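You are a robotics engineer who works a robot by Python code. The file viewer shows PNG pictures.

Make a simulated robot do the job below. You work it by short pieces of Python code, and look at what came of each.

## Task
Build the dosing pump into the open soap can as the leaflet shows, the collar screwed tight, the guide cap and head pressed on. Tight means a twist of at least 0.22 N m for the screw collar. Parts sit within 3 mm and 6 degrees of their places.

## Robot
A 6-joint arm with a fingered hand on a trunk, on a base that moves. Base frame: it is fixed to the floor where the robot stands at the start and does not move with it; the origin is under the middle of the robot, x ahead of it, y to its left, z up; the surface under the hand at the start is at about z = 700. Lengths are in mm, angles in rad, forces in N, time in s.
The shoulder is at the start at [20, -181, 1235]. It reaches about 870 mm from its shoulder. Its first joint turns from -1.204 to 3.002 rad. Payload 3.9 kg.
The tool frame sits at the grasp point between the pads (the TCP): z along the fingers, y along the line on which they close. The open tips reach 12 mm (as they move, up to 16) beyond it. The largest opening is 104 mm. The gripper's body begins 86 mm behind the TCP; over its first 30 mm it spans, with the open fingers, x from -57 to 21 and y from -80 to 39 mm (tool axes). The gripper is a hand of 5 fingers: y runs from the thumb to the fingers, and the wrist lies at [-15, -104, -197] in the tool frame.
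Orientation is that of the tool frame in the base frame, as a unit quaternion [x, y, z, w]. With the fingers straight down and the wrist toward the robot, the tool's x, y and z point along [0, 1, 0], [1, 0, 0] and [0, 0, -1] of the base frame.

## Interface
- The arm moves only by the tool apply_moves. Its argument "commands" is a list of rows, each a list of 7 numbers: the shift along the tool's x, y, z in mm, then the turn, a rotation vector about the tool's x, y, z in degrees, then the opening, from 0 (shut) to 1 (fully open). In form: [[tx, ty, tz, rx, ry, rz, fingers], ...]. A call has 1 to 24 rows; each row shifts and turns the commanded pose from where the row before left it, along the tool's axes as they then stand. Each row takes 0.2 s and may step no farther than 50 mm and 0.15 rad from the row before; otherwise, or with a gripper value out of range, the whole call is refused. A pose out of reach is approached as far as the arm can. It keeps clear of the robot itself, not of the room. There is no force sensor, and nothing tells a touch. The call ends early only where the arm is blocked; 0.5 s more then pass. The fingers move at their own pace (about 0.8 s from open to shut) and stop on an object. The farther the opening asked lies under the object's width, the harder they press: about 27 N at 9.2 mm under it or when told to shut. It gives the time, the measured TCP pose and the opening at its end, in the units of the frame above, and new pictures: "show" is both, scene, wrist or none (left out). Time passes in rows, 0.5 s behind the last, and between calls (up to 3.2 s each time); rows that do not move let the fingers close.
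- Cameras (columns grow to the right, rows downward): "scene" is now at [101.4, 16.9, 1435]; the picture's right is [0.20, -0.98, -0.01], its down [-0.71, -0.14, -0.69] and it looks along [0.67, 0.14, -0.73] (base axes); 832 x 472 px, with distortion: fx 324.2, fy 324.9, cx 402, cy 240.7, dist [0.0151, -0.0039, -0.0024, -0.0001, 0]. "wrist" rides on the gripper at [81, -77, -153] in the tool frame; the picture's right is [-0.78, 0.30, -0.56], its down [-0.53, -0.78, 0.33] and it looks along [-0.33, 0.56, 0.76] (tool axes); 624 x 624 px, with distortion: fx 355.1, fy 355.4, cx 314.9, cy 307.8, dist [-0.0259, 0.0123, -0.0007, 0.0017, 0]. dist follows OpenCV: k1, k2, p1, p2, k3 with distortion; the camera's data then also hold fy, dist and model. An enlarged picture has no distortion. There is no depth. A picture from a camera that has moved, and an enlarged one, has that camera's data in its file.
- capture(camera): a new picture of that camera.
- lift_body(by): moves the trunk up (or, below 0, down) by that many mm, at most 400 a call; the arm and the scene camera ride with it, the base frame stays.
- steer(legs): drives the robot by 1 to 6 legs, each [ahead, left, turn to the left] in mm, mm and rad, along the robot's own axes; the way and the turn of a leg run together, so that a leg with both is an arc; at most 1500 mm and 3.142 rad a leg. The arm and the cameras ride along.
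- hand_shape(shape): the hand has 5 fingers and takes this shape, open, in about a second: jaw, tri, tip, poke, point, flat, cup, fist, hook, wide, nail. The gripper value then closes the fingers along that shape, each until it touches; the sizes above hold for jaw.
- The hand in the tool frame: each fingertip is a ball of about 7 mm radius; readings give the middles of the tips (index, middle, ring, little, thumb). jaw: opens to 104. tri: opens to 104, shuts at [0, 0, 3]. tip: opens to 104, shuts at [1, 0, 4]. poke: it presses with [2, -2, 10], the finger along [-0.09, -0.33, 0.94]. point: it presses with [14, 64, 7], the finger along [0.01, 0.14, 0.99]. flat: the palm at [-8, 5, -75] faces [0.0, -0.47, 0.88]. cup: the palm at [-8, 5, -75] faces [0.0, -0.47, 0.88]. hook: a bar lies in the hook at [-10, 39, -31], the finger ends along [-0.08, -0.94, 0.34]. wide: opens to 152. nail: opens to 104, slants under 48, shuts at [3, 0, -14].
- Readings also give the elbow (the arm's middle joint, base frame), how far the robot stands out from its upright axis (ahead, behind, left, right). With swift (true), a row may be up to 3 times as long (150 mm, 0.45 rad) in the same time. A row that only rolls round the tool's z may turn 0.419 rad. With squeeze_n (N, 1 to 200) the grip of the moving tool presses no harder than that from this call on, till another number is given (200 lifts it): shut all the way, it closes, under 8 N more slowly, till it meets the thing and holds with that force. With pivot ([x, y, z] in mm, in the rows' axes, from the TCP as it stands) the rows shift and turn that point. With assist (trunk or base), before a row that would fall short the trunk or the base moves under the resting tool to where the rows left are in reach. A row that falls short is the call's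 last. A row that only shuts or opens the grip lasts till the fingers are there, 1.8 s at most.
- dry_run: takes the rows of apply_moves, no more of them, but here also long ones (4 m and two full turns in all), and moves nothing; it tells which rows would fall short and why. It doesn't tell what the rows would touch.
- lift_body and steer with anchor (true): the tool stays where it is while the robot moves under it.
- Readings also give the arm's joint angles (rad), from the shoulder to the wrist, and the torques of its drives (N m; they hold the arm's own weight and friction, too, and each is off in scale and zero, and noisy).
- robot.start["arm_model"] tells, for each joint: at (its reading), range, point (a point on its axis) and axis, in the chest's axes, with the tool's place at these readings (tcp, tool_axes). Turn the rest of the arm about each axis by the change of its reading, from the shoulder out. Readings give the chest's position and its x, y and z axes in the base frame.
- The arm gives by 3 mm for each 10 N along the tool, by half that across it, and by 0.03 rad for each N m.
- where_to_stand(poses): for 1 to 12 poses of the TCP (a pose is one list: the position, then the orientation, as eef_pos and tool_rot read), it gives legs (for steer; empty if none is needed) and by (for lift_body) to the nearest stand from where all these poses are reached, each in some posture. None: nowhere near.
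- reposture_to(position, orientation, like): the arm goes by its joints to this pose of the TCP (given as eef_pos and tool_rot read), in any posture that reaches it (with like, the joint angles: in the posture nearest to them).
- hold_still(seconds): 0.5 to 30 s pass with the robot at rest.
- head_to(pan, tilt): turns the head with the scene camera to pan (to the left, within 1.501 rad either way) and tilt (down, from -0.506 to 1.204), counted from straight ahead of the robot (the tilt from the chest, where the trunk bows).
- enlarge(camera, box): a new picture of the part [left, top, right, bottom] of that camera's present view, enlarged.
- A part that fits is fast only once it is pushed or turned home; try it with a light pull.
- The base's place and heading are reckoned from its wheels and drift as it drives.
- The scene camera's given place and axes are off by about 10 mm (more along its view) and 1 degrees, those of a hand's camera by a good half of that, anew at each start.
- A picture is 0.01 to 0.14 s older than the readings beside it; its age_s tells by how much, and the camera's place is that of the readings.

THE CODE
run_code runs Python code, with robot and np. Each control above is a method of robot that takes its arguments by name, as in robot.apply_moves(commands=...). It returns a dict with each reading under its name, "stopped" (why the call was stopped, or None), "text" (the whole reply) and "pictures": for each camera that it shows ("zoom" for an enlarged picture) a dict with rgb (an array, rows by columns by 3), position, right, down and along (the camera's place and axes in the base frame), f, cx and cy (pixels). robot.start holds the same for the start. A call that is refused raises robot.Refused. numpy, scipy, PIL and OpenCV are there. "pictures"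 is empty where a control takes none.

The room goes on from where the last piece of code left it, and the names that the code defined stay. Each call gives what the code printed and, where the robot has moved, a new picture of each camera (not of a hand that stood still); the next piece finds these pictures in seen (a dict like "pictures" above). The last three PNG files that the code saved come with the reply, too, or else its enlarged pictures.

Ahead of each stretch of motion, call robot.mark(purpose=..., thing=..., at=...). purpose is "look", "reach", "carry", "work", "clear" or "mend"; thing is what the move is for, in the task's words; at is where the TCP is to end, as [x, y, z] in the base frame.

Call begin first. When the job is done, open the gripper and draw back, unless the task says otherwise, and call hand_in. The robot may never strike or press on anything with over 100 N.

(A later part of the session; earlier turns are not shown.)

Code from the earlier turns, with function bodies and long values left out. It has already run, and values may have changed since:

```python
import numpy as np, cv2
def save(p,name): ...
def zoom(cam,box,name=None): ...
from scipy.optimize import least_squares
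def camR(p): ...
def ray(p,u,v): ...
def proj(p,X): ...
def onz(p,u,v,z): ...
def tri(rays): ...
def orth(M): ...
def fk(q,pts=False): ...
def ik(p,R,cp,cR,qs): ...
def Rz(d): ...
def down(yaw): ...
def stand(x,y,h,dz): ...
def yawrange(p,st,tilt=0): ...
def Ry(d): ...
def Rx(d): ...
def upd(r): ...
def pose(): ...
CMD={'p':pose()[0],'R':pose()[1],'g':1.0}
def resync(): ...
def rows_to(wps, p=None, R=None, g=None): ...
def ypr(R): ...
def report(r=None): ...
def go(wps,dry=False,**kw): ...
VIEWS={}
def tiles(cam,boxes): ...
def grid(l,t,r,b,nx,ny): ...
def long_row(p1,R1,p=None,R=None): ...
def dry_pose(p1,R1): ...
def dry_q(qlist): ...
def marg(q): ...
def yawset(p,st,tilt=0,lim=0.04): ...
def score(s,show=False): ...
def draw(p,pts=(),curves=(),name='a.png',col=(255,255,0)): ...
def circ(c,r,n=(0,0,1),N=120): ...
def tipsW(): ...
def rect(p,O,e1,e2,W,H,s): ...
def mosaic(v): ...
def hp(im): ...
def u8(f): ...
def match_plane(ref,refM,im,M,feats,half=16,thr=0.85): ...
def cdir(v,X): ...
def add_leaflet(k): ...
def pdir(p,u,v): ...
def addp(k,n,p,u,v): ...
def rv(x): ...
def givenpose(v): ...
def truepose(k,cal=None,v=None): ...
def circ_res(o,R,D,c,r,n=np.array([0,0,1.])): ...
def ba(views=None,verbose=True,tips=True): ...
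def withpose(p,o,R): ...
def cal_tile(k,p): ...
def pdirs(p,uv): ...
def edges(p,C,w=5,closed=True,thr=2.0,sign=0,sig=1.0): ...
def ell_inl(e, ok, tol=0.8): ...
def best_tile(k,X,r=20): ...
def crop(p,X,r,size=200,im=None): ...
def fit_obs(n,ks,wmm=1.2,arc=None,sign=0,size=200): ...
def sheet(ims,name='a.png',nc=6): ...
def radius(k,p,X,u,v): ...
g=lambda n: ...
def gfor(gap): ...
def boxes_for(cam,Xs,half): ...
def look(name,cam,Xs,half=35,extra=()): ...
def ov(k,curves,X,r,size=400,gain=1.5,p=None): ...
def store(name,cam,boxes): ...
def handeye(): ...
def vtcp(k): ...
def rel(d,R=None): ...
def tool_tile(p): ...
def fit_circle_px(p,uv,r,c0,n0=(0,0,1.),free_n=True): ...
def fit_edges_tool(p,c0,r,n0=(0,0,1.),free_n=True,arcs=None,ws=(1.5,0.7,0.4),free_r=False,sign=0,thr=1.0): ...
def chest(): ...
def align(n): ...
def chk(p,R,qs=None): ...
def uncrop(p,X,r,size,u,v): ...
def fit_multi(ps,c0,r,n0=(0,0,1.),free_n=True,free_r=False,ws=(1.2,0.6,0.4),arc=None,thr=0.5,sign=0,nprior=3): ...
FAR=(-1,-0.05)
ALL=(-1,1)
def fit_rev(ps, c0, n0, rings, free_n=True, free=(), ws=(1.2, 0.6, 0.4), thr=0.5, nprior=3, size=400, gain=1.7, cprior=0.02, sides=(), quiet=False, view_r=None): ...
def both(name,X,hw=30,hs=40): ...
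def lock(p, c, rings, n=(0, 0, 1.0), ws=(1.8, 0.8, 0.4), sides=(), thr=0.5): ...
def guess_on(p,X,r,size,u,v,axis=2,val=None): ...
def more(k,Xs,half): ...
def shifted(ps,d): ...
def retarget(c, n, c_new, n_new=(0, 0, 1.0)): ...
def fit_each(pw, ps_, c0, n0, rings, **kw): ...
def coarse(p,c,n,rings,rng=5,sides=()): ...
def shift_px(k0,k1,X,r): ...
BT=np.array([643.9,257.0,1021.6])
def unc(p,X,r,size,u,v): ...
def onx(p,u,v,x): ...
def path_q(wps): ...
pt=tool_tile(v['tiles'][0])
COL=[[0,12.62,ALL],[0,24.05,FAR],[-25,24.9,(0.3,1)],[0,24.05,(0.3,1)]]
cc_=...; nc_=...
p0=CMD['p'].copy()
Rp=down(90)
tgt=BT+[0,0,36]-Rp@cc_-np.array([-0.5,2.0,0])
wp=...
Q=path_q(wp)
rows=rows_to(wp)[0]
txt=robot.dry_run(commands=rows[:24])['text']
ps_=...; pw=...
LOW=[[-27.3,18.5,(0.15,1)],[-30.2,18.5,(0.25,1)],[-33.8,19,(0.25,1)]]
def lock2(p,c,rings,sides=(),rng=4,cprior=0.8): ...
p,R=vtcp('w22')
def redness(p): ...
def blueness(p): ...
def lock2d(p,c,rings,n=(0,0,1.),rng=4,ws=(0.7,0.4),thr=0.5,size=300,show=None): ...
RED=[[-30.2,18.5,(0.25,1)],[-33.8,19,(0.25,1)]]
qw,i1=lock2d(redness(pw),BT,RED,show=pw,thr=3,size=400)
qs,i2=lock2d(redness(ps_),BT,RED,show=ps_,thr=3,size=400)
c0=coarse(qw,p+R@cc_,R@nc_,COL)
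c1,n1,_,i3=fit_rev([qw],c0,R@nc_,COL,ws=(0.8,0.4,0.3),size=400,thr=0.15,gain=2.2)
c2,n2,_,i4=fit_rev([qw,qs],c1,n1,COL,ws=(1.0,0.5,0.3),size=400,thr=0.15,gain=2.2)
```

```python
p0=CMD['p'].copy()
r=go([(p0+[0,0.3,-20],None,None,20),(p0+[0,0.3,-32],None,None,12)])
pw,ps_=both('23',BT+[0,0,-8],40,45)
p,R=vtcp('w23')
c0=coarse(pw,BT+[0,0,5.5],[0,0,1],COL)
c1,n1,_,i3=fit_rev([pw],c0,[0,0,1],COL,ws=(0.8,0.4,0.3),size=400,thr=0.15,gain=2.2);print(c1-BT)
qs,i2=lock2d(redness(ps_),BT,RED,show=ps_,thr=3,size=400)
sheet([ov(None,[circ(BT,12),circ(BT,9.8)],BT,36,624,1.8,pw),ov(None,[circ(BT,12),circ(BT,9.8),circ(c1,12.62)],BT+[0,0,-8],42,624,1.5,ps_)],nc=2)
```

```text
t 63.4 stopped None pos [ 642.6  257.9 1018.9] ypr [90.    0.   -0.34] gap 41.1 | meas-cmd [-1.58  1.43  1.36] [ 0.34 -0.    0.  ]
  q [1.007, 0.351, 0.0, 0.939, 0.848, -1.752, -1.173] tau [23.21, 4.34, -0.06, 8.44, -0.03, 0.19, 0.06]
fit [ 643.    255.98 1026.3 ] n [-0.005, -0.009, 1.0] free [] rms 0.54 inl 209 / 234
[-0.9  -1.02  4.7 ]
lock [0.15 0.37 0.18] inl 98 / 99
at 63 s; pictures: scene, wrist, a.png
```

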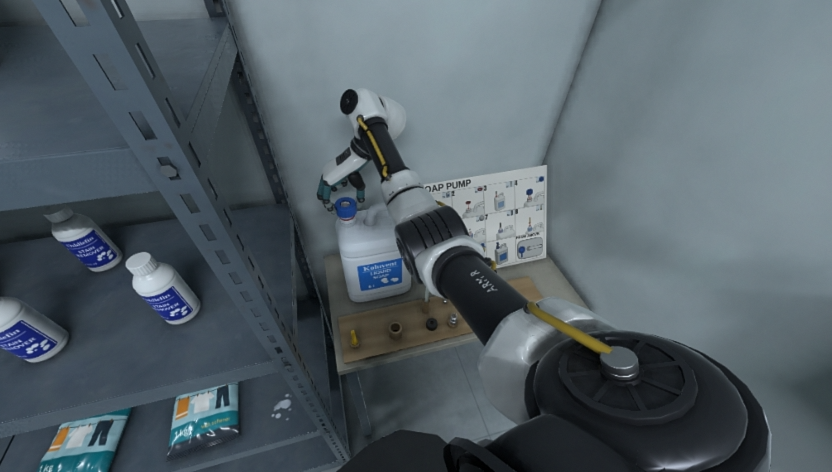

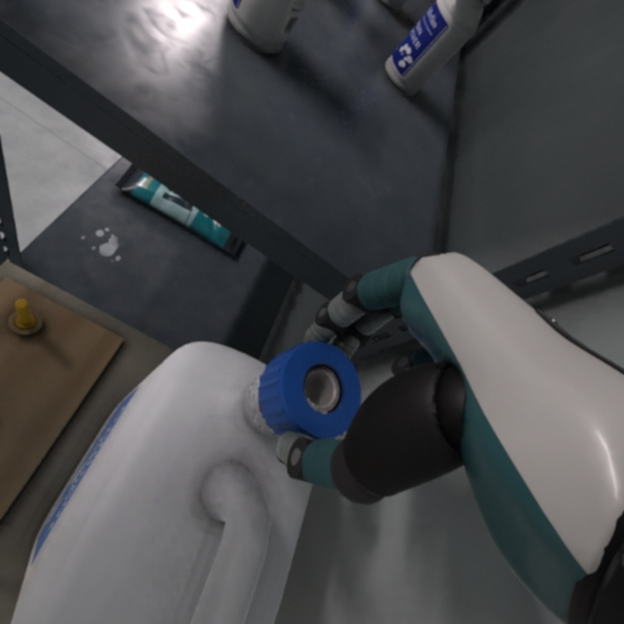

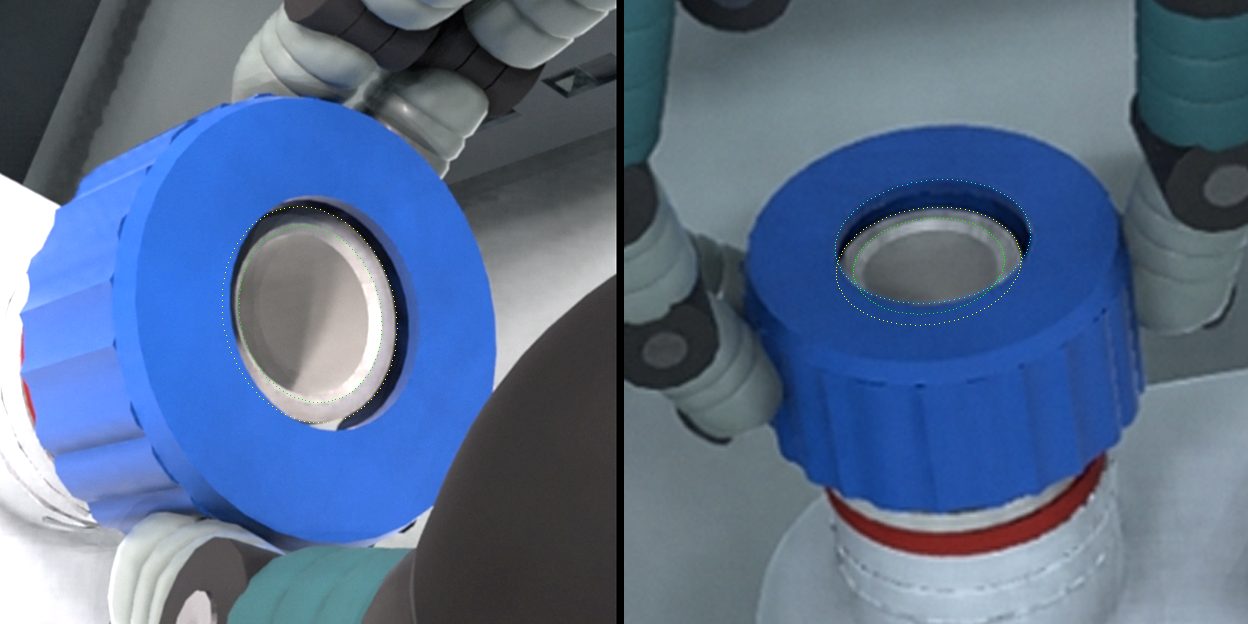

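```python
RIM=[[0,12,(-1,-0.25)]]
qw,i1=lock2d(pw,BT,RIM,rng=0,ws=(1.3,0.6,0.4),thr=3,size=400);qs2,i2=lock2d(ps_,BT,RIM,rng=0,ws=(0.9,0.5),thr=3,size=400)
c1,n1,_,i3=fit_rev([qw],coarse(qw,c1,n1,COL,2),n1,COL,ws=(0.8,0.4,0.3),size=400,thr=0.15,gain=2.2);print(c1-BT)
c2,n2,_,i4=fit_rev([qw,qs2],c1,n1,COL,ws=(0.9,0.5,0.3),size=400,thr=0.15,gain=2.2);print(c2-BT)
sheet([i1,i2]+i4,nc=4)
```

```text
lock [ 0.17 -0.02  0.09] inl 48 / 49
lock [0.16 0.11 0.2 ] inl 50 / 50
fit [ 643.04  255.85 1026.63] n [-0.002, -0.008, 1.0] free [] rms 0.54 inl 210 / 229
[-0.86 -1.15  5.03]
fit [ 643.24  256.03 1026.27] n [-0.005, -0.01, 1.0] free [] rms 0.45 inl 451 / 483
[-0.66 -0.97  4.67]
at 63 s; pictures: a.png
```

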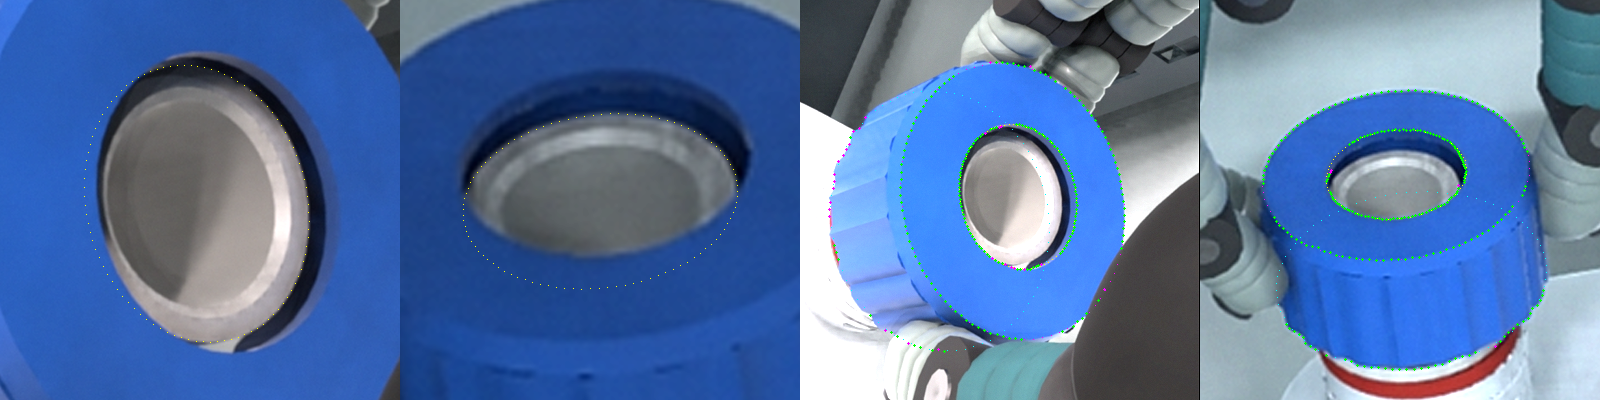

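```python
p0=CMD['p'].copy()
r=go([(p0+[0.7,1.0,-0.5],None,None,5),(p0+[0.7,1.0,-7],None,None,3.3),(p0+[0.5,0.6,-19],None,None,6)])
def collar_state(name,zguess,show=True):
    pw,ps_=both(name,BT+[0,0,-20],42,45)
    TOP=[[0,12,ALL]]
    qw,i1=lock2d(pw,BT,TOP,rng=3,thr=1,size=300);qs,i2=lock2d(ps_,BT,TOP,rng=2,thr=1,size=300)
    CO=[[0,24.05,FAR],[-25,24.9,(0.3,1)],[0,24.05,(0.3,1)],[0,12.62,(0.3,1)]]
    best=None
    c0=coarse(qw,BT+[0,0,zguess],[0,0,1],CO,6);o=qw['position'];d=c0-o;t=((BT-o)[:2]@d[:2])/(d[:2]@d[:2]);c0=o+d*t
    c1,n1,_,i3=fit_rev([qw,qs],c0,[0,0,1],CO,ws=(1.2,0.6,0.3),size=600,thr=0.15,gain=1.8,view_r=42);print('collar-BT',c1-BT)
    if show: sheet(i3,nc=2)
    return c1,n1,qw,qs
c1,n1,qw,qs=collar_state('24',-14)
```

```text
t 64.9 stopped None pos [ 643.5  258.4 1000.8] ypr [89.77  0.   -0.57] gap 41.2 | meas-cmd [-1.18  1.33  2.26] [ 0.57 -0.   -0.23]
  q [1.0, 0.346, 0.0, 0.894, 0.84, -1.714, -1.208] tau [22.67, 3.61, 0.0, 7.55, 0.1, 0.17, -0.06]
lock [-0.12  0.28  0.07] inl 111 / 117
lock [0.24 0.31 0.29] inl 79 / 79
fit [ 643.62  256.14 1008.71] n [0.011, -0.002, 1.0] free [] rms 0.4 inl 310 / 328
collar-BT [ -0.28  -0.86 -12.89]
at 65 s; pictures: scene, wrist, a.png
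```

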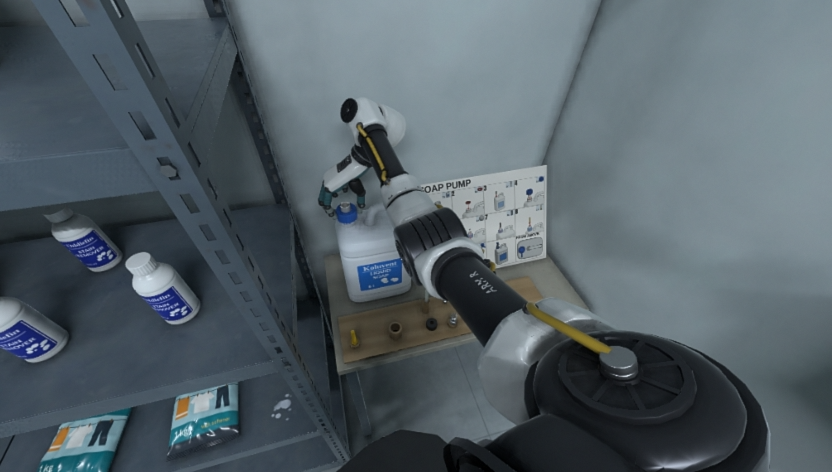

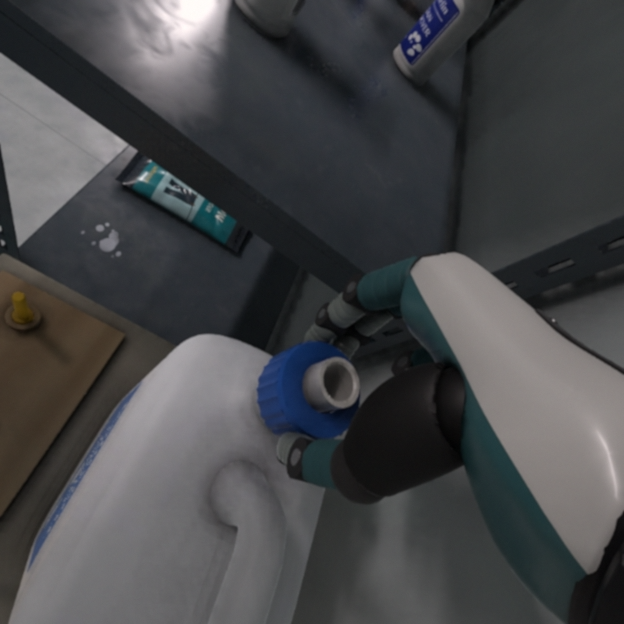

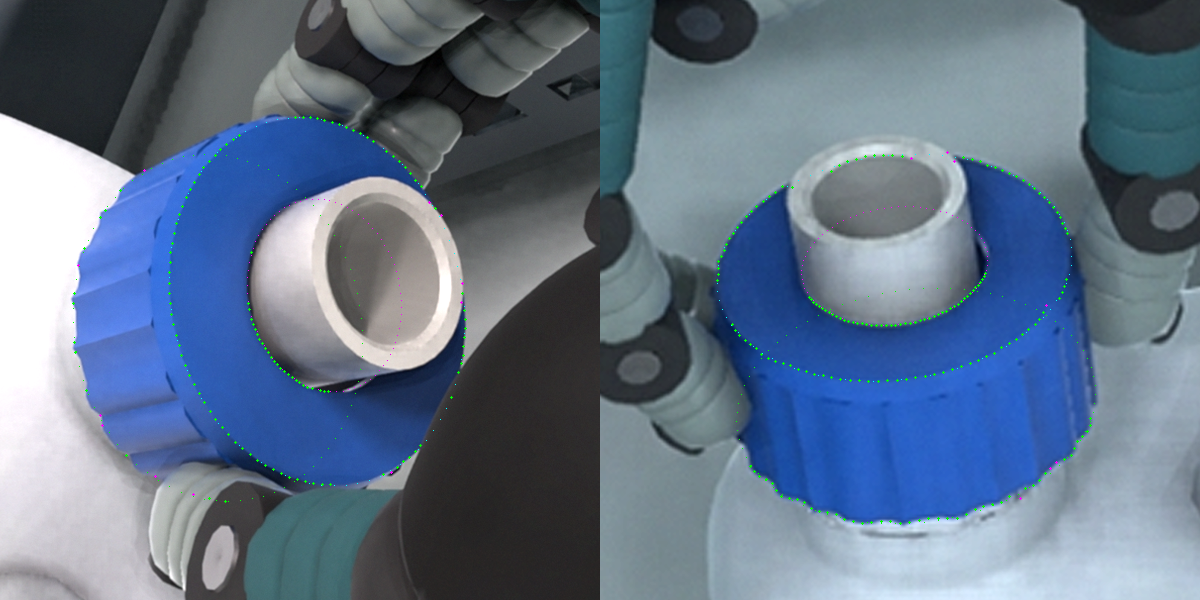

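```python
p0=CMD['p'].copy()
r=go([(p0+[0,0,-9.5],None,None,3.2)])
c1,n1,qw,qs=collar_state('25',-22)
p,R=vtcp('w25');print('collar in tool',R.T@(c1+(truepose('w25')[0]-qw['position'])-p),r['fingertips'])
```

```text
t 65.7 stopped None pos [643.5 258.9 997.1] ypr [89.77 -0.46 -0.46] gap 41.4 | meas-cmd [-1.18  1.83  8.06] [ 0.46 -0.46 -0.23]
  q [1.005, 0.342, 0.0, 0.867, 0.834, -1.696, -1.225] tau [15.25, 2.32, 0.01, 3.37, -0.39, -0.03, -0.19]
lock [ 0.71 -0.7   0.1 ] inl 114 / 117
lock [0.27 0.14 0.33] inl 78 / 78
fit [ 643.77  256.17 1008.58] n [0.01, -0.0, 1.0] free [] rms 0.45 inl 309 / 331
collar-BT [ -0.13  -0.83 -13.02]
collar in tool [  0.68  -2.69 -11.43] [[8.2, 25.9, 3.9], [-8.3, 25.1, 2.9], [-25.7, -4.7, -65.7], [-37.2, -5.6, -70.9], [0.0, -32.5, 3.5]]
at 66 s; pictures: scene, wrist, a.png
```

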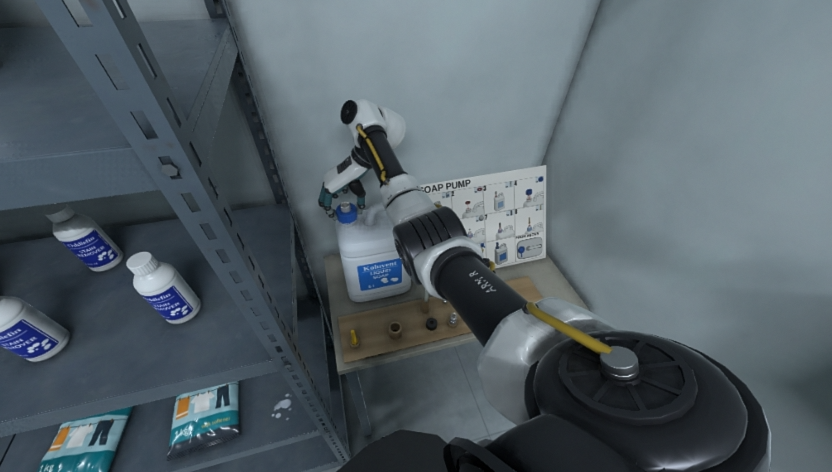

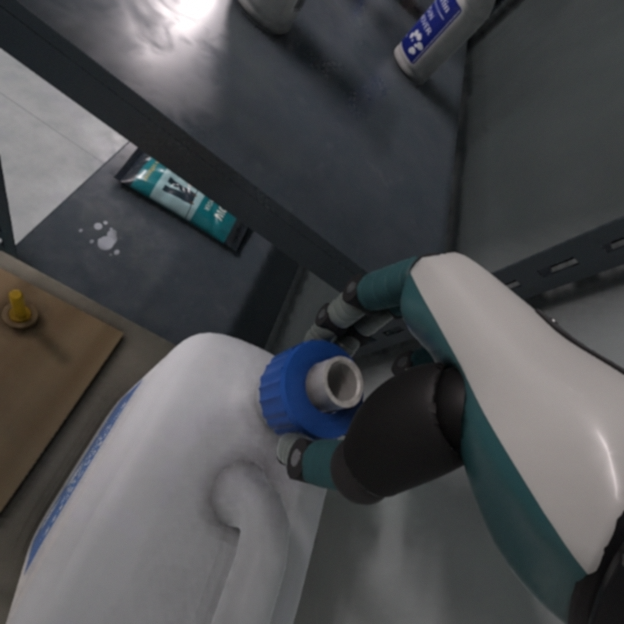

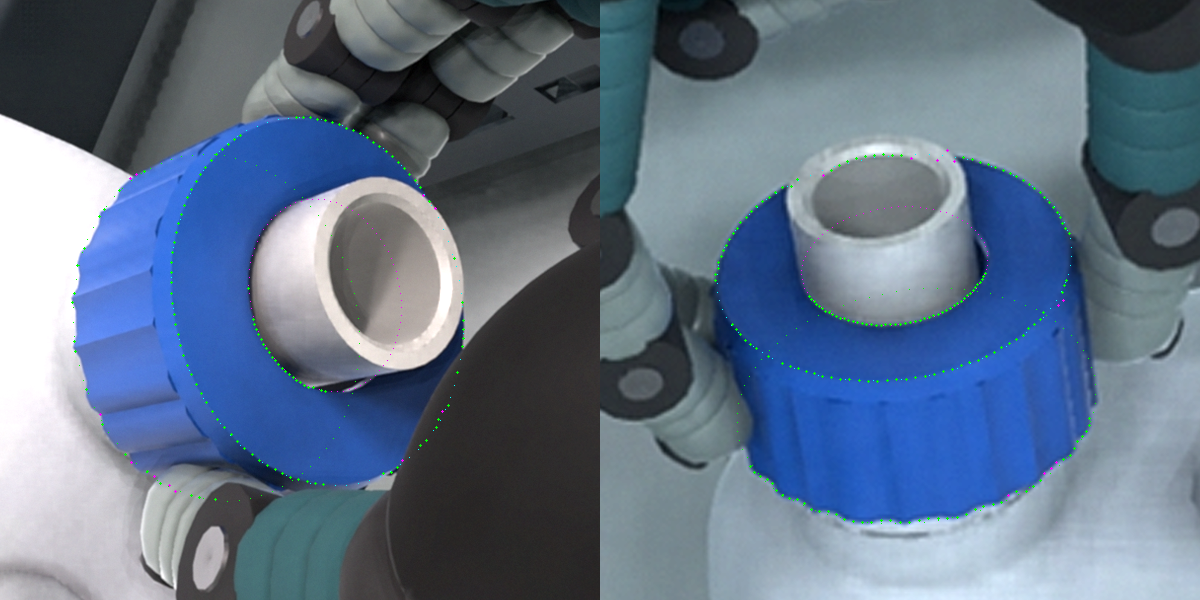

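```python
f3=cal_tile('s3',VIEWS['s3']['full']);f0=cal_tile('s0',VIEWS['s0']['full'])
X,e=tri([ray(f0,308,168),ray(f3,290,207)]);print('mid shelf back corner',X,e)
def ony(p,u,v,y):
    o,d=ray(p,u,v);return o+d*(y-o[1])/d[1]
print('upper shelf',ony(f3,235,30,X[1]),ony(f3,197,150,X[1]),ony(f3,240,50,X[1]),ony(f3,208,165,X[1]))
for y in (100,95,60,30,0,-20,-35,-45): print(y,chk([643.5,256,998],down(y)))
```

```text
mid shelf back corner [724.96 394.12 977.7 ] [2.7, 2.7]
upper shelf [ 740.59  394.12 1358.75] [ 356.58  394.12 1346.95] [ 727.89  394.12 1331.51] [ 364.41  394.12 1325.17]
100 (array([ 1.28,  0.31,  0.33,  0.73, -1.64, -1.57]), np.float64(0.4), np.float64(-0.02))
95 (array([ 1.11,  0.33,  0.66,  0.8 , -1.7 , -1.38]), np.float64(0.0), np.float64(0.31))
60 (array([ 0.78,  0.34,  1.26,  0.69, -1.54, -0.64]), np.float64(0.0), np.float64(0.47))
30 (array([ 0.67,  0.25,  1.43,  0.31, -1.45, -0.12]), np.float64(0.0), np.float64(0.51))
0 (array([ 0.67,  0.11,  1.39, -0.14, -1.45,  0.36]), np.float64(0.0), np.float64(0.38))
-20 (array([ 0.71,  0.04,  1.28, -0.4 , -1.5 ,  0.69]), np.float64(0.0), np.float64(0.32))
-35 (array([ 0.77,  0.  ,  1.16, -0.54, -1.56,  0.94]), np.float64(0.0), np.float64(0.3))
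-45 (array([ 0.82, -0.01,  1.05, -0.61, -1.61,  1.12]), np.float64(0.0), np.float64(0.29))
at 66 s; pictures: none, as the robot has not moved
```

```python
def turn_wps(y0,y1,piv,ct,dz,step=8.2,grip=None,dz0=0):
    n=int(np.ceil(abs(y1-y0)/step));out=[]
    for i in range(1,n+1):
        R=down(y0+(y1-y0)*i/n);out.append((piv+[0,0,dz*i/n+dz0*min(1,i/2)]-R@ct,R,grip,50,30))
    return out
ct=np.array([0.3,-2.0,0]);PIV=CMD['p']+CMD['R']@ct;print(PIV)
robot.mark(purpose='work',thing='screw the collar tight',at=[644,257,997])
r=go(turn_wps(90,-40,PIV,ct,-1.8,dz0=3.5),squeeze_n=12)
print(r['fingertips'])
v=look('w26','wrist',[BT+[0,0,-20]],[42]);pw=cal_tile('w26',v['tiles'][0])
CO=[[0,24.05,FAR],[-25,24.9,(0.3,1)],[0,24.05,(0.3,1)],[0,12.62,(0.3,1)]]
def collar_w(name,zguess):
    v=look(name,'wrist',[BT+[0,0,-20]],[42]);pw=cal_tile(name,v['tiles'][0])
    qw,i1=lock2d(pw,BT,[[0,12,ALL]],rng=4,thr=1,size=300)
    c0=coarse(qw,BT+[0,0,zguess],[0,0,1],CO,6);o=qw['position'];d=c0-o;t=((BT-o)[:2]@d[:2])/(d[:2]@d[:2]);c0=o+d*t
    c1,n1,_,i3=fit_rev([qw],c0,[0,0,1],CO,free_n=False,ws=(1.2,0.6,0.3),size=600,thr=0.15,gain=1.8,view_r=42,cprior=0.5);print('collar-BT',c1-BT)
    p,R=vtcp(name);cw=c1-(qw['position']-pw['position']);print('collar in tool',R.T@(cw-p))
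    return c1,qw,i3
c1,qw,i3=collar_w('w26',-15);sheet(i3,nc=1)
```

```text
[644.38 255.07 989.04]
t 69.4 stopped None pos [645.8 253.2 996.1] ypr [-39.84   0.36  -0.04] gap 40.3 | meas-cmd [ 0.08 -0.36  5.36] [ 0.25 -0.26  0.16]
  q [0.773, -0.003, 0.0, 1.143, -0.578, -1.585, 1.023] tau [17.41, -0.67, 0.13, 6.29, -0.1, 0.22, 0.04]
[[8.5, 25.9, 4.4], [-9.1, 25.3, 4.1], [-25.7, -4.7, -65.7], [-37.2, -5.6, -70.9], [0.0, -32.5, 3.5]]
lock [-1.52  0.72 -0.58] inl 106 / 113
fit [ 643.79  256.02 1006.28] n [0.0, 0.0, 1.0] free [] rms 0.54 inl 130 / 152
collar-BT [ -0.11  -0.98 -15.32]
collar in tool [  0.95  -1.74 -11.12]
at 69 s; pictures: scene, wrist, a.png
```

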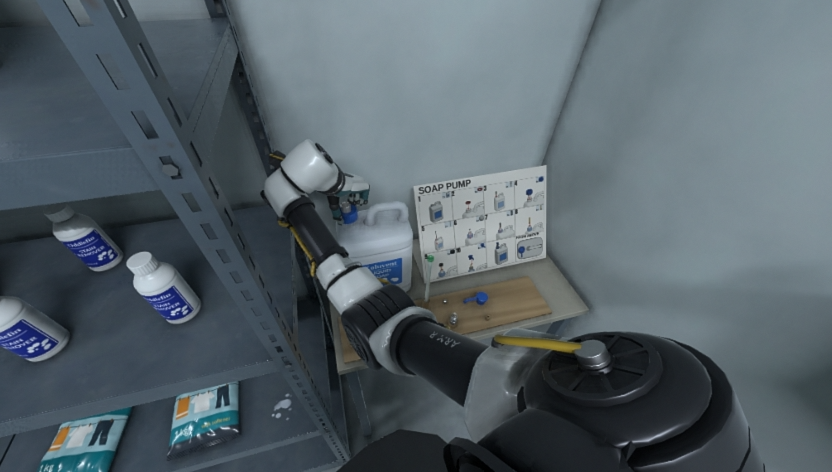

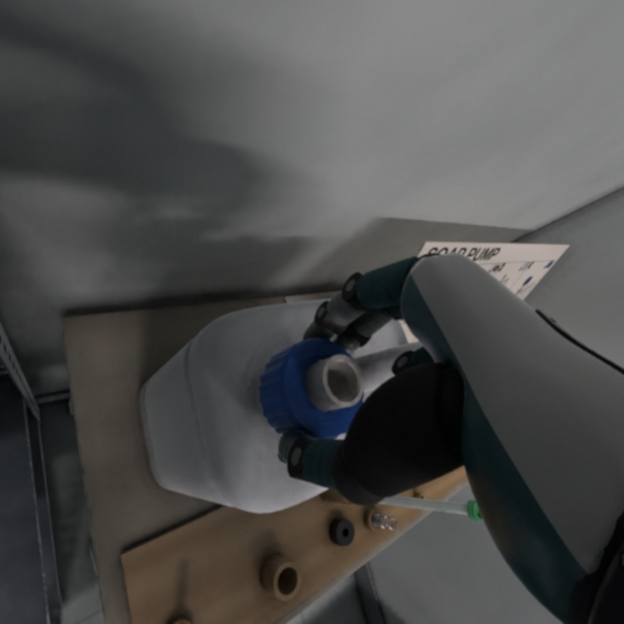

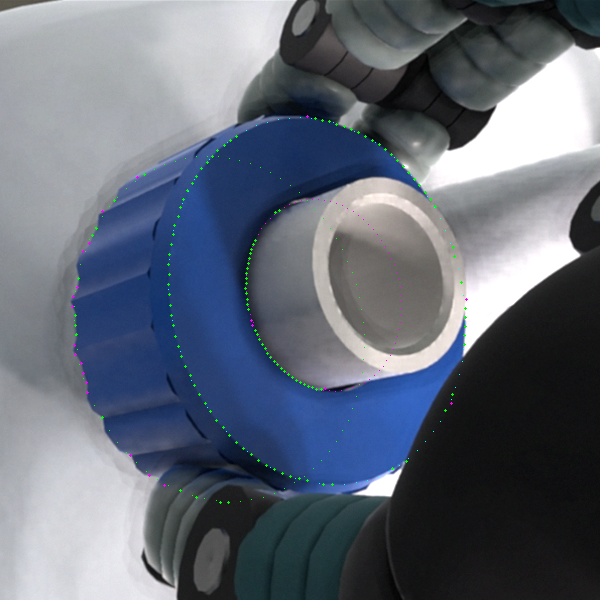

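```python
def roll(deg,step=12,dz=0,g=None,**kw):
    n=int(np.ceil(abs(deg)/step));g=CMD['g'] if g is None else g
    return [[0,0,dz/n,0,0,deg/n,g]]*n
def run_rows(rows,**kw):
    for i in range(0,len(rows),24):
        r=upd(robot.apply_moves(commands=[list(map(float,x)) for x in rows[i:i+24]],**kw))
        if r['stopped']: print('STOPPED',r['text']);resync();return r
        for row in rows[i:i+24]:
            CMD['p']=CMD['p']+CMD['R']@np.array(row[:3],float);CMD['R']=CMD['R']@rv(np.array(row[3:6],float));CMD['g']=row[6]
    report(r);return r
AXC=np.array([644.4,255.3])
d=CMD['R'].T@(np.r_[AXC,998.3]-CMD['p'])
rows=[[0,0,-3.5,0,0,0,0],[0,0,0,0,0,0,0.55],[d[0],d[1],d[2]+3.5,0,0,0,0.55]]+roll(-118,g=0.55)
print(robot.dry_run(commands=[list(map(float,x)) for x in rows])['text'][:80])
r=run_rows(rows);print(r['fingertips'])
c1,n1,qw,qs=collar_state('27',-15.3)
p,R=vtcp('w27');print('collar in tool',R.T@(c1+(truepose('w27')[0]-qw['position'])-p))
```

```text
every row is in reach
fingertips at the last pose, as now bent (base frame): [[6
t 73.9 stopped None pos [643.3 255.5 998.2] ypr [77.83  0.15 -0.33] gap 57.6 | meas-cmd [-1.1  0.2 -0.1] [ 0.35  0.08 -0.17]
  q [0.881, 0.36, 0.0, 1.094, 0.826, -1.646, -0.96] tau [23.02, 5.84, 0.24, 8.83, -0.08, 0.37, -0.03]
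[[8.4, 35.4, 4.2], [-8.7, 36.7, 3.3], [-25.2, -7.2, -57.2], [-36.4, -7.8, -62.0], [0.3, -36.8, 3.0]]
lock [0.48 0.05 0.38] inl 113 / 117
lock [0.19 0.29 0.23] inl 74 / 75
fit [ 643.65  256.2  1006.7 ] n [0.009, -0.001, 1.0] free [] rms 0.39 inl 295 / 316
collar-BT [ -0.25  -0.8  -14.9 ]
collar in tool [ 0.07 -0.35 -8.32]
at 74 s; pictures: scene, wrist, a.png
```

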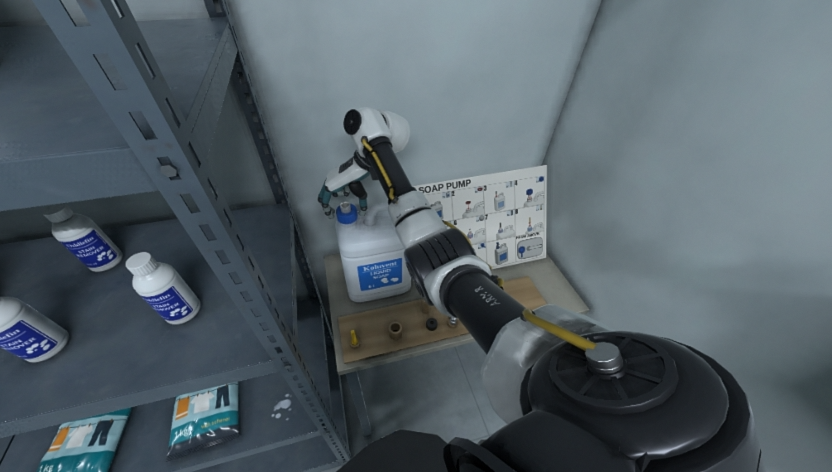

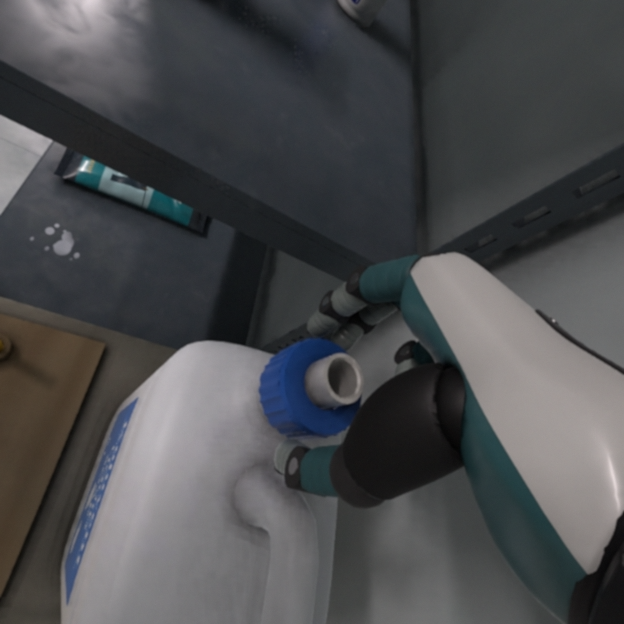

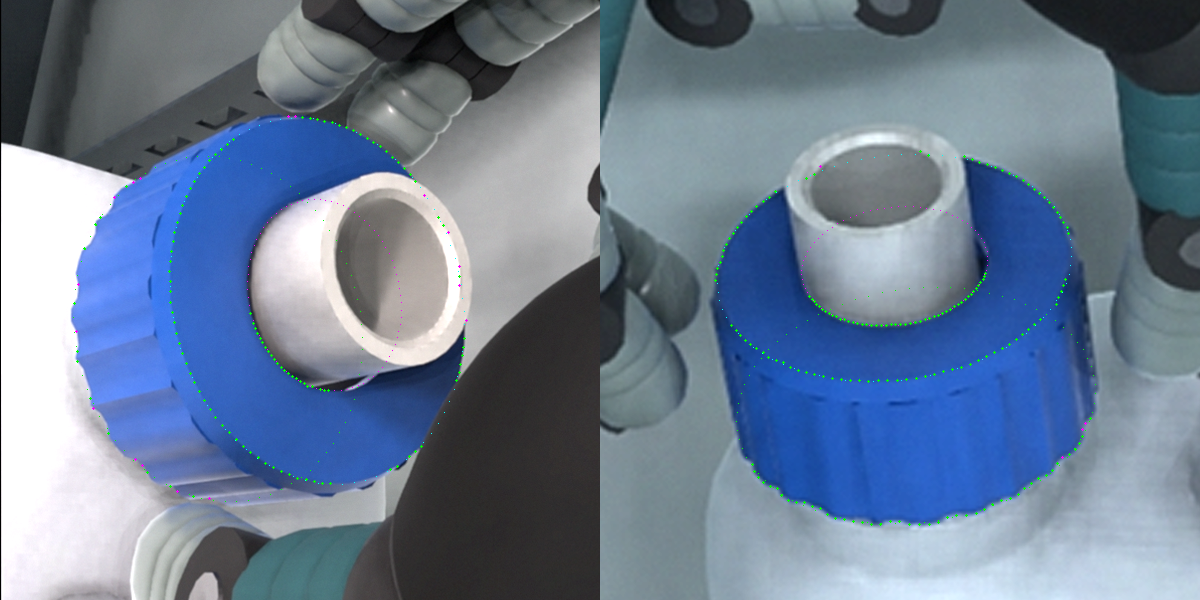

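```python
WB=[250,325,380,455]
def stroke(deg=118,dz=1.9,sq=12,name='x'):
    r=run_rows([[0,0,0,0,0,0,0]],squeeze_n=sq);a=zoom('wrist',WB);t0=r['fingertips']
    r=run_rows(roll(deg,step=10,dz=dz,g=0));b=zoom('wrist',WB);print(t0,'\n',r['fingertips'])
    sheet([np.clip(x['rgb']*1.8,0,255).astype(np.uint8) for x in(a,b)],nc=2);return a,b
a,b=stroke()
c1,qw,i3=collar_w('w28',-16.6)
```

```text
t 75.7 stopped None pos [643.6 255.7 998. ] ypr [77.83  0.16 -0.44] gap 41.6 | meas-cmd [-0.8  0.4 -0.3] [ 0.47  0.07 -0.17]
  q [0.88, 0.361, 0.0, 1.098, 0.826, -1.646, -0.96] tau [22.73, 6.98, 0.09, 9.36, -0.1, 0.06, 0.05]
t 78.5 stopped None pos [642.9 256.6 996.3] ypr [-40.35   0.12  -0.56] gap 41.2 | meas-cmd [-1.5  1.3 -0.1] [-0.27 -0.51 -0.35]
  q [0.773, -0.012, 0.0, 1.145, -0.597, -1.593, 1.028] tau [23.62, -0.08, 0.25, 8.82, -1.07, 0.18, 0.11]
[[8.2, 27.0, 4.3], [-8.3, 27.6, 4.0], [-23.9, -7.4, -63.6], [-36.2, -6.4, -68.1], [-0.2, -30.2, 3.1]] 
 [[8.2, 27.0, 4.3], [-8.3, 27.6, 4.0], [-24.6, -3.4, -64.7], [-37.0, -6.4, -70.2], [-0.2, -30.2, 3.1]]
lock [-0.25 -0.12  0.1 ] inl 106 / 113
fit [ 643.75  256.15 1004.63] n [0.0, 0.0, 1.0] free [] rms 0.56 inl 127 / 152
collar-BT [ -0.15  -0.85 -16.97]
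collar in tool [-0.21 -0.32 -8.03]
at 79 s; pictures: scene, wrist, a.png
```

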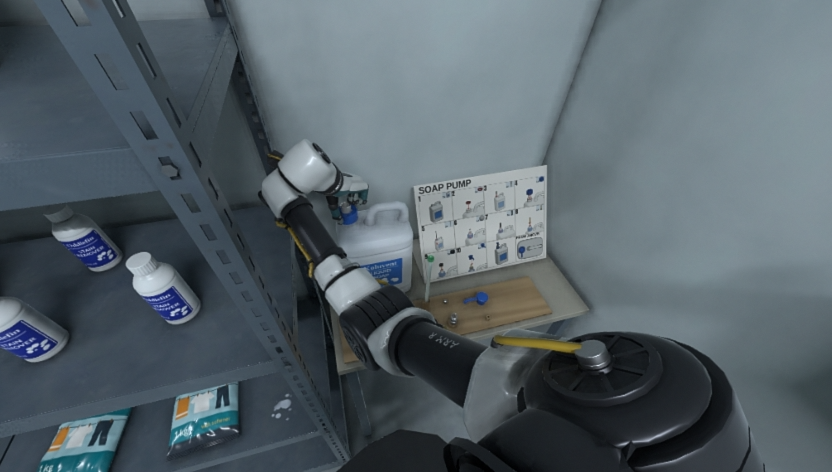

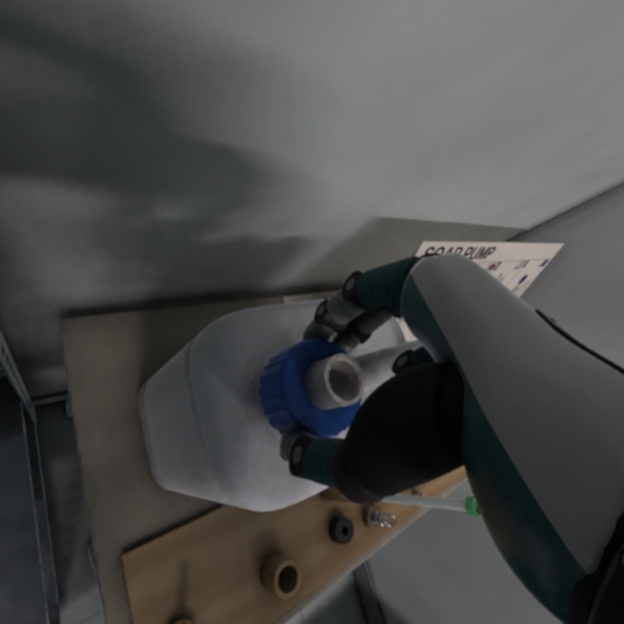

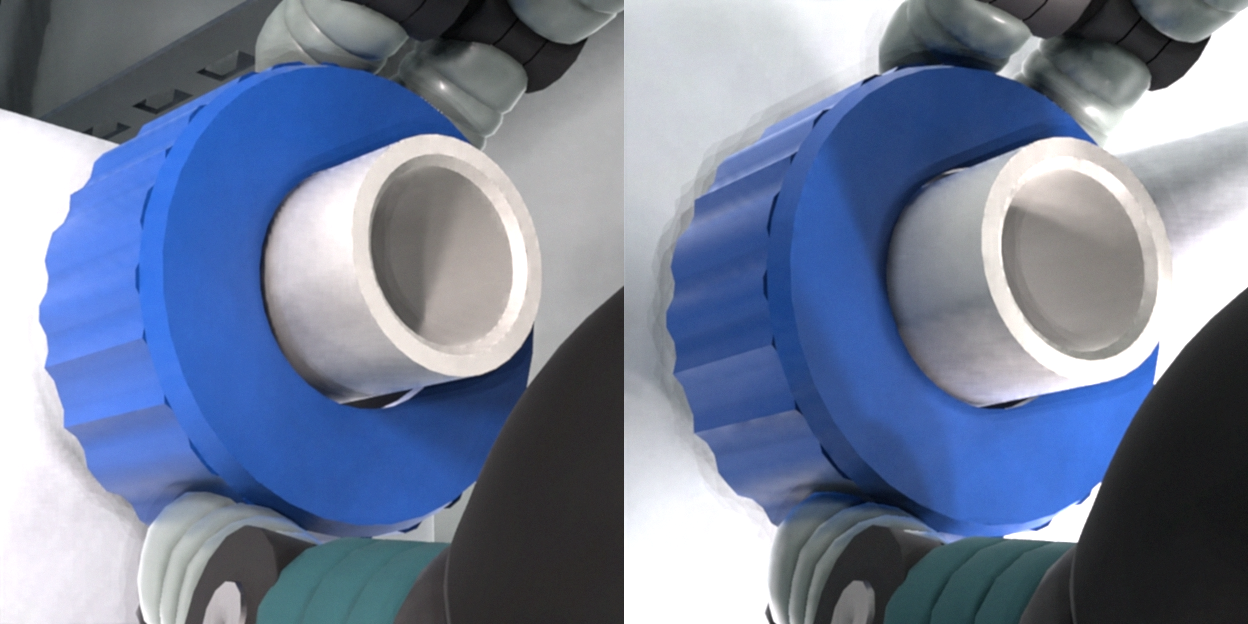

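```python
def back(deg=118): return run_rows([[0,0,0,0,0,0,0.54]]+roll(-deg,step=13.2,g=0.54))
back();a,b=stroke(dz=1.7)
c1,qw,i3=collar_w('w29',-18.5)
```

```text
t 81.7 stopped None pos [643.  256.3 995.5] ypr [78.18  0.13 -0.1 ] gap 56.2 | meas-cmd [-1.4  1.  -0.9] [0.13 0.1  0.18]
  q [0.881, 0.358, 0.0, 1.089, 0.82, -1.646, -0.967] tau [22.32, 6.42, -0.04, 9.04, 0.06, 0.32, -0.04]
t 83.0 stopped None pos [643.8 256.2 996.1] ypr [77.94  0.14 -0.22] gap 42.5 | meas-cmd [-0.6  0.9 -0.3] [ 0.24  0.09 -0.06]
  q [0.88, 0.358, 0.0, 1.093, 0.82, -1.644, -0.963] tau [22.94, 5.43, -0.06, 8.78, -0.09, 0.23, 0.0]
t 85.9 stopped None pos [642.8 255.7 994.7] ypr [-39.95   0.06  -0.15] gap 41.5 | meas-cmd [-1.6  0.4 -0. ] [-0.06 -0.15  0.05]
  q [0.773, -0.01, 0.0, 1.143, -0.588, -1.59, 1.026] tau [24.96, 0.56, -0.05, 9.77, -1.43, 0.64, 0.17]
[[8.9, 28.3, 3.5], [-8.9, 28.0, 4.0], [-24.7, -6.5, -60.2], [-35.7, -6.4, -65.2], [-0.3, -30.4, 3.6]] 
 [[8.9, 28.3, 3.5], [-8.9, 28.0, 4.0], [-24.6, -3.8, -65.4], [-37.0, -5.8, -71.3], [1.0, -30.0, 3.2]]
lock [ 0.39  0.1  -0.08] inl 104 / 112
fit [ 643.76  255.86 1002.44] n [0.0, 0.0, 1.0] free [] rms 0.51 inl 131 / 156
collar-BT [ -0.14  -1.14 -19.16]
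collar in tool [-0.26  0.07 -7.76]
at 86 s; pictures: scene, wrist, a.png
```

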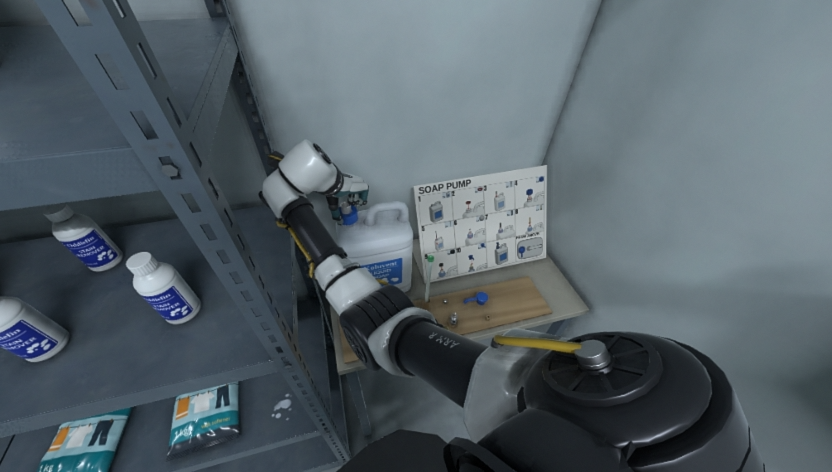

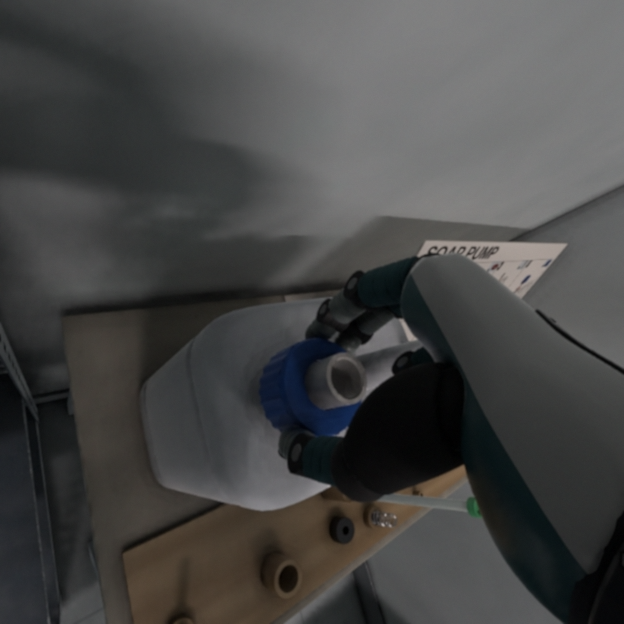

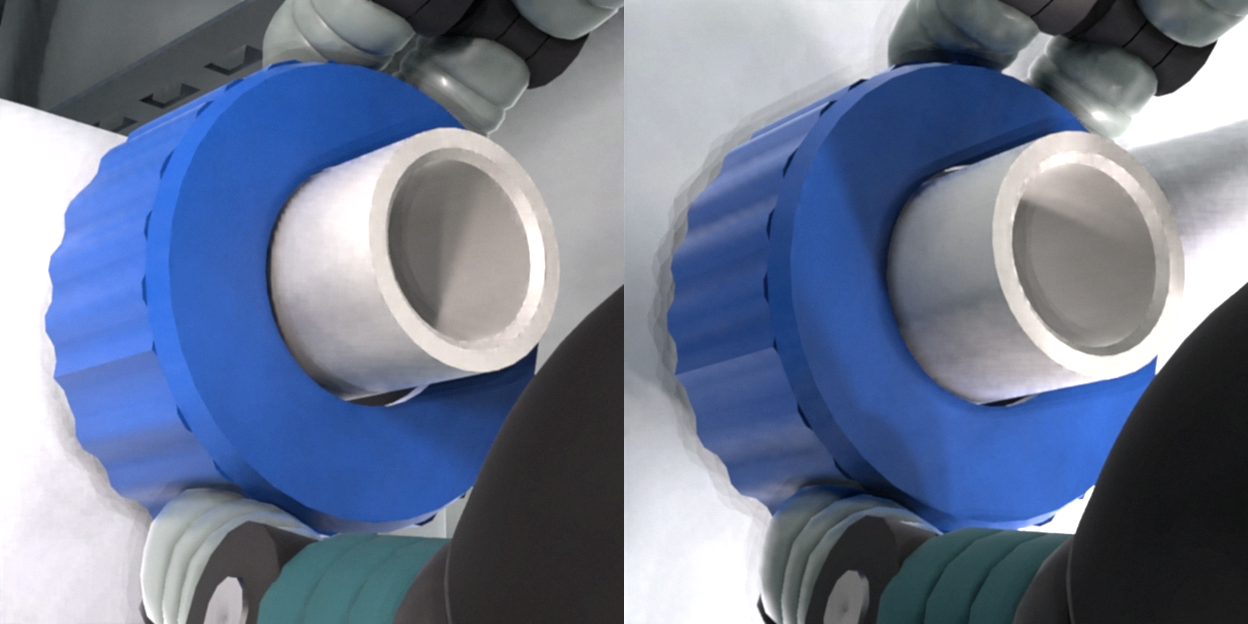

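```python
back();a,b=stroke(dz=2.3)
c1,qw,i3=collar_w('w30',-21)
```

```text
t 89.1 stopped None pos [642.2 257.  995.4] ypr [77.95  0.01 -0.11] gap 57.5 | meas-cmd [-2.2  1.7  0.7] [ 0.11 -0.01 -0.05]
  q [0.876, 0.358, 0.0, 1.094, 0.82, -1.642, -0.967] tau [22.1, 5.4, 0.07, 9.11, -0.11, 0.24, 0.05]
t 90.7 stopped None pos [641.8 257.4 995.1] ypr [77.95  0.14 -0.22] gap 41.2 | meas-cmd [-2.6  2.1  0.4] [ 0.24  0.09 -0.05]
  q [0.876, 0.358, 0.0, 1.093, 0.822, -1.642, -0.967] tau [22.81, 6.1, -0.23, 9.19, -0.23, 0.24, -0.05]
t 93.6 stopped None pos [645.  255.9 993.8] ypr [-39.79   0.57  -0.14] gap 41.7 | meas-cmd [0.6 0.6 1.4] [ 0.35 -0.47  0.21]
  q [0.766, -0.007, 0.0, 1.152, -0.581, -1.583, 1.026] tau [22.42, 0.89, 0.14, 8.73, -1.38, -0.17, -0.04]
[[9.0, 27.2, 3.8], [-8.8, 27.4, 3.6], [-25.3, -7.0, -61.7], [-34.6, -8.0, -67.7], [0.5, -31.6, 3.5]] 
 [[9.0, 27.2, 3.8], [-8.8, 27.4, 3.6], [-24.6, -4.2, -66.1], [-37.2, -5.9, -70.5], [-0.2, -29.5, 3.3]]
lock [-0.88  0.18 -0.15] inl 105 / 115
fit [ 643.78  255.91 1000.66] n [0.0, 0.0, 1.0] free [] rms 0.51 inl 136 / 160
collar-BT [ -0.12  -1.09 -20.94]
collar in tool [-0.89 -0.43 -7.77]
at 94 s; pictures: scene, wrist, a.png
```

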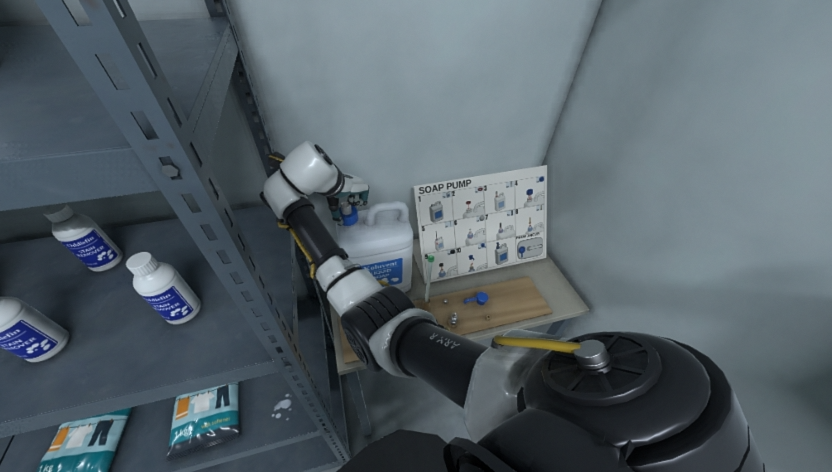

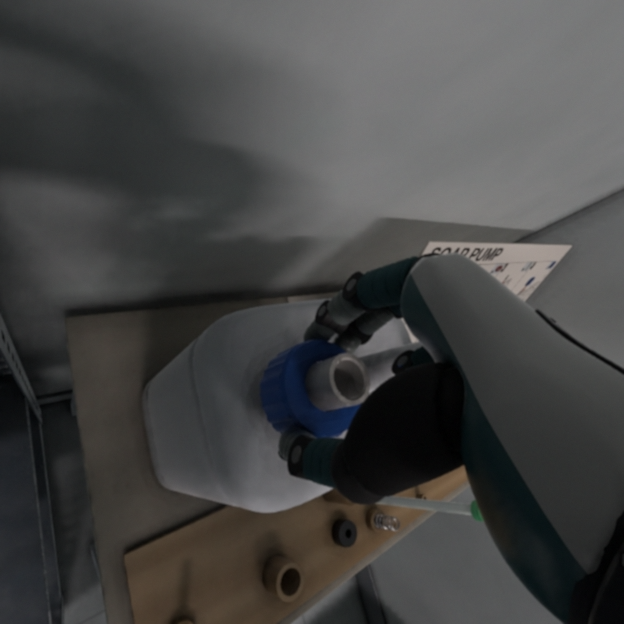

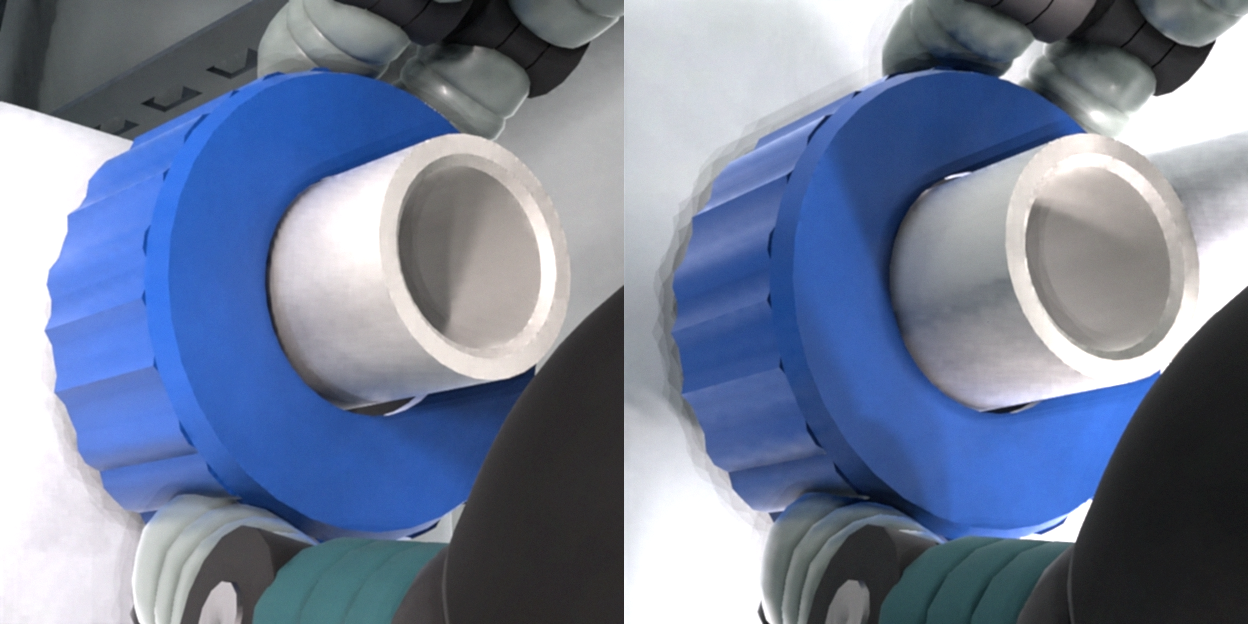

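```python
back();a,b=stroke(dz=1.8)
c1,qw,i3=collar_w('w31',-22.8)
```

```text
t 97.4 stopped None pos [644.2 256.1 993. ] ypr [78.07  0.13 -0.1 ] gap 56.5 | meas-cmd [-0.2  0.8  0.6] [0.13 0.1  0.07]
  q [0.876, 0.356, 0.0, 1.084, 0.819, -1.637, -0.972] tau [23.06, 6.23, 0.14, 8.59, 0.02, 0.32, -0.06]
t 98.6 stopped None pos [644.1 256.1 992.5] ypr [78.07  0.01 -0.11] gap 42.2 | meas-cmd [-0.3  0.8  0.1] [ 0.11 -0.01  0.07]
  q [0.876, 0.356, 0.0, 1.084, 0.817, -1.635, -0.972] tau [22.19, 4.89, 0.15, 7.98, -0.18, 0.14, -0.09]
t 101.5 stopped None pos [644.9 255.5 990.4] ypr [-39.95   0.1   -0.05] gap 40.0 | meas-cmd [ 0.5  0.2 -0.2] [ 0.05 -0.1   0.05]
  q [0.768, -0.009, 0.0, 1.14, -0.585, -1.583, 1.031] tau [23.44, -0.74, -0.13, 8.79, -0.98, 0.13, 0.07]
[[9.6, 28.5, 4.0], [-9.1, 27.6, 3.8], [-24.7, -6.7, -57.5], [-35.6, -8.3, -63.9], [0.1, -29.9, 2.9]] 
 [[8.9, 28.6, 4.8], [-8.3, 26.6, 3.5], [-24.5, -4.5, -66.1], [-36.1, -5.2, -70.2], [0.1, -29.9, 2.9]]
lock [-0.85  0.24 -0.2 ] inl 94 / 103
fit [643.81 255.83 998.83] n [0.0, 0.0, 1.0] free [] rms 0.53 inl 144 / 163
collar-BT [ -0.09  -1.17 -22.77]
collar in tool [-0.37 -0.26 -8.53]
at 101 s; pictures: scene, wrist, a.png
```

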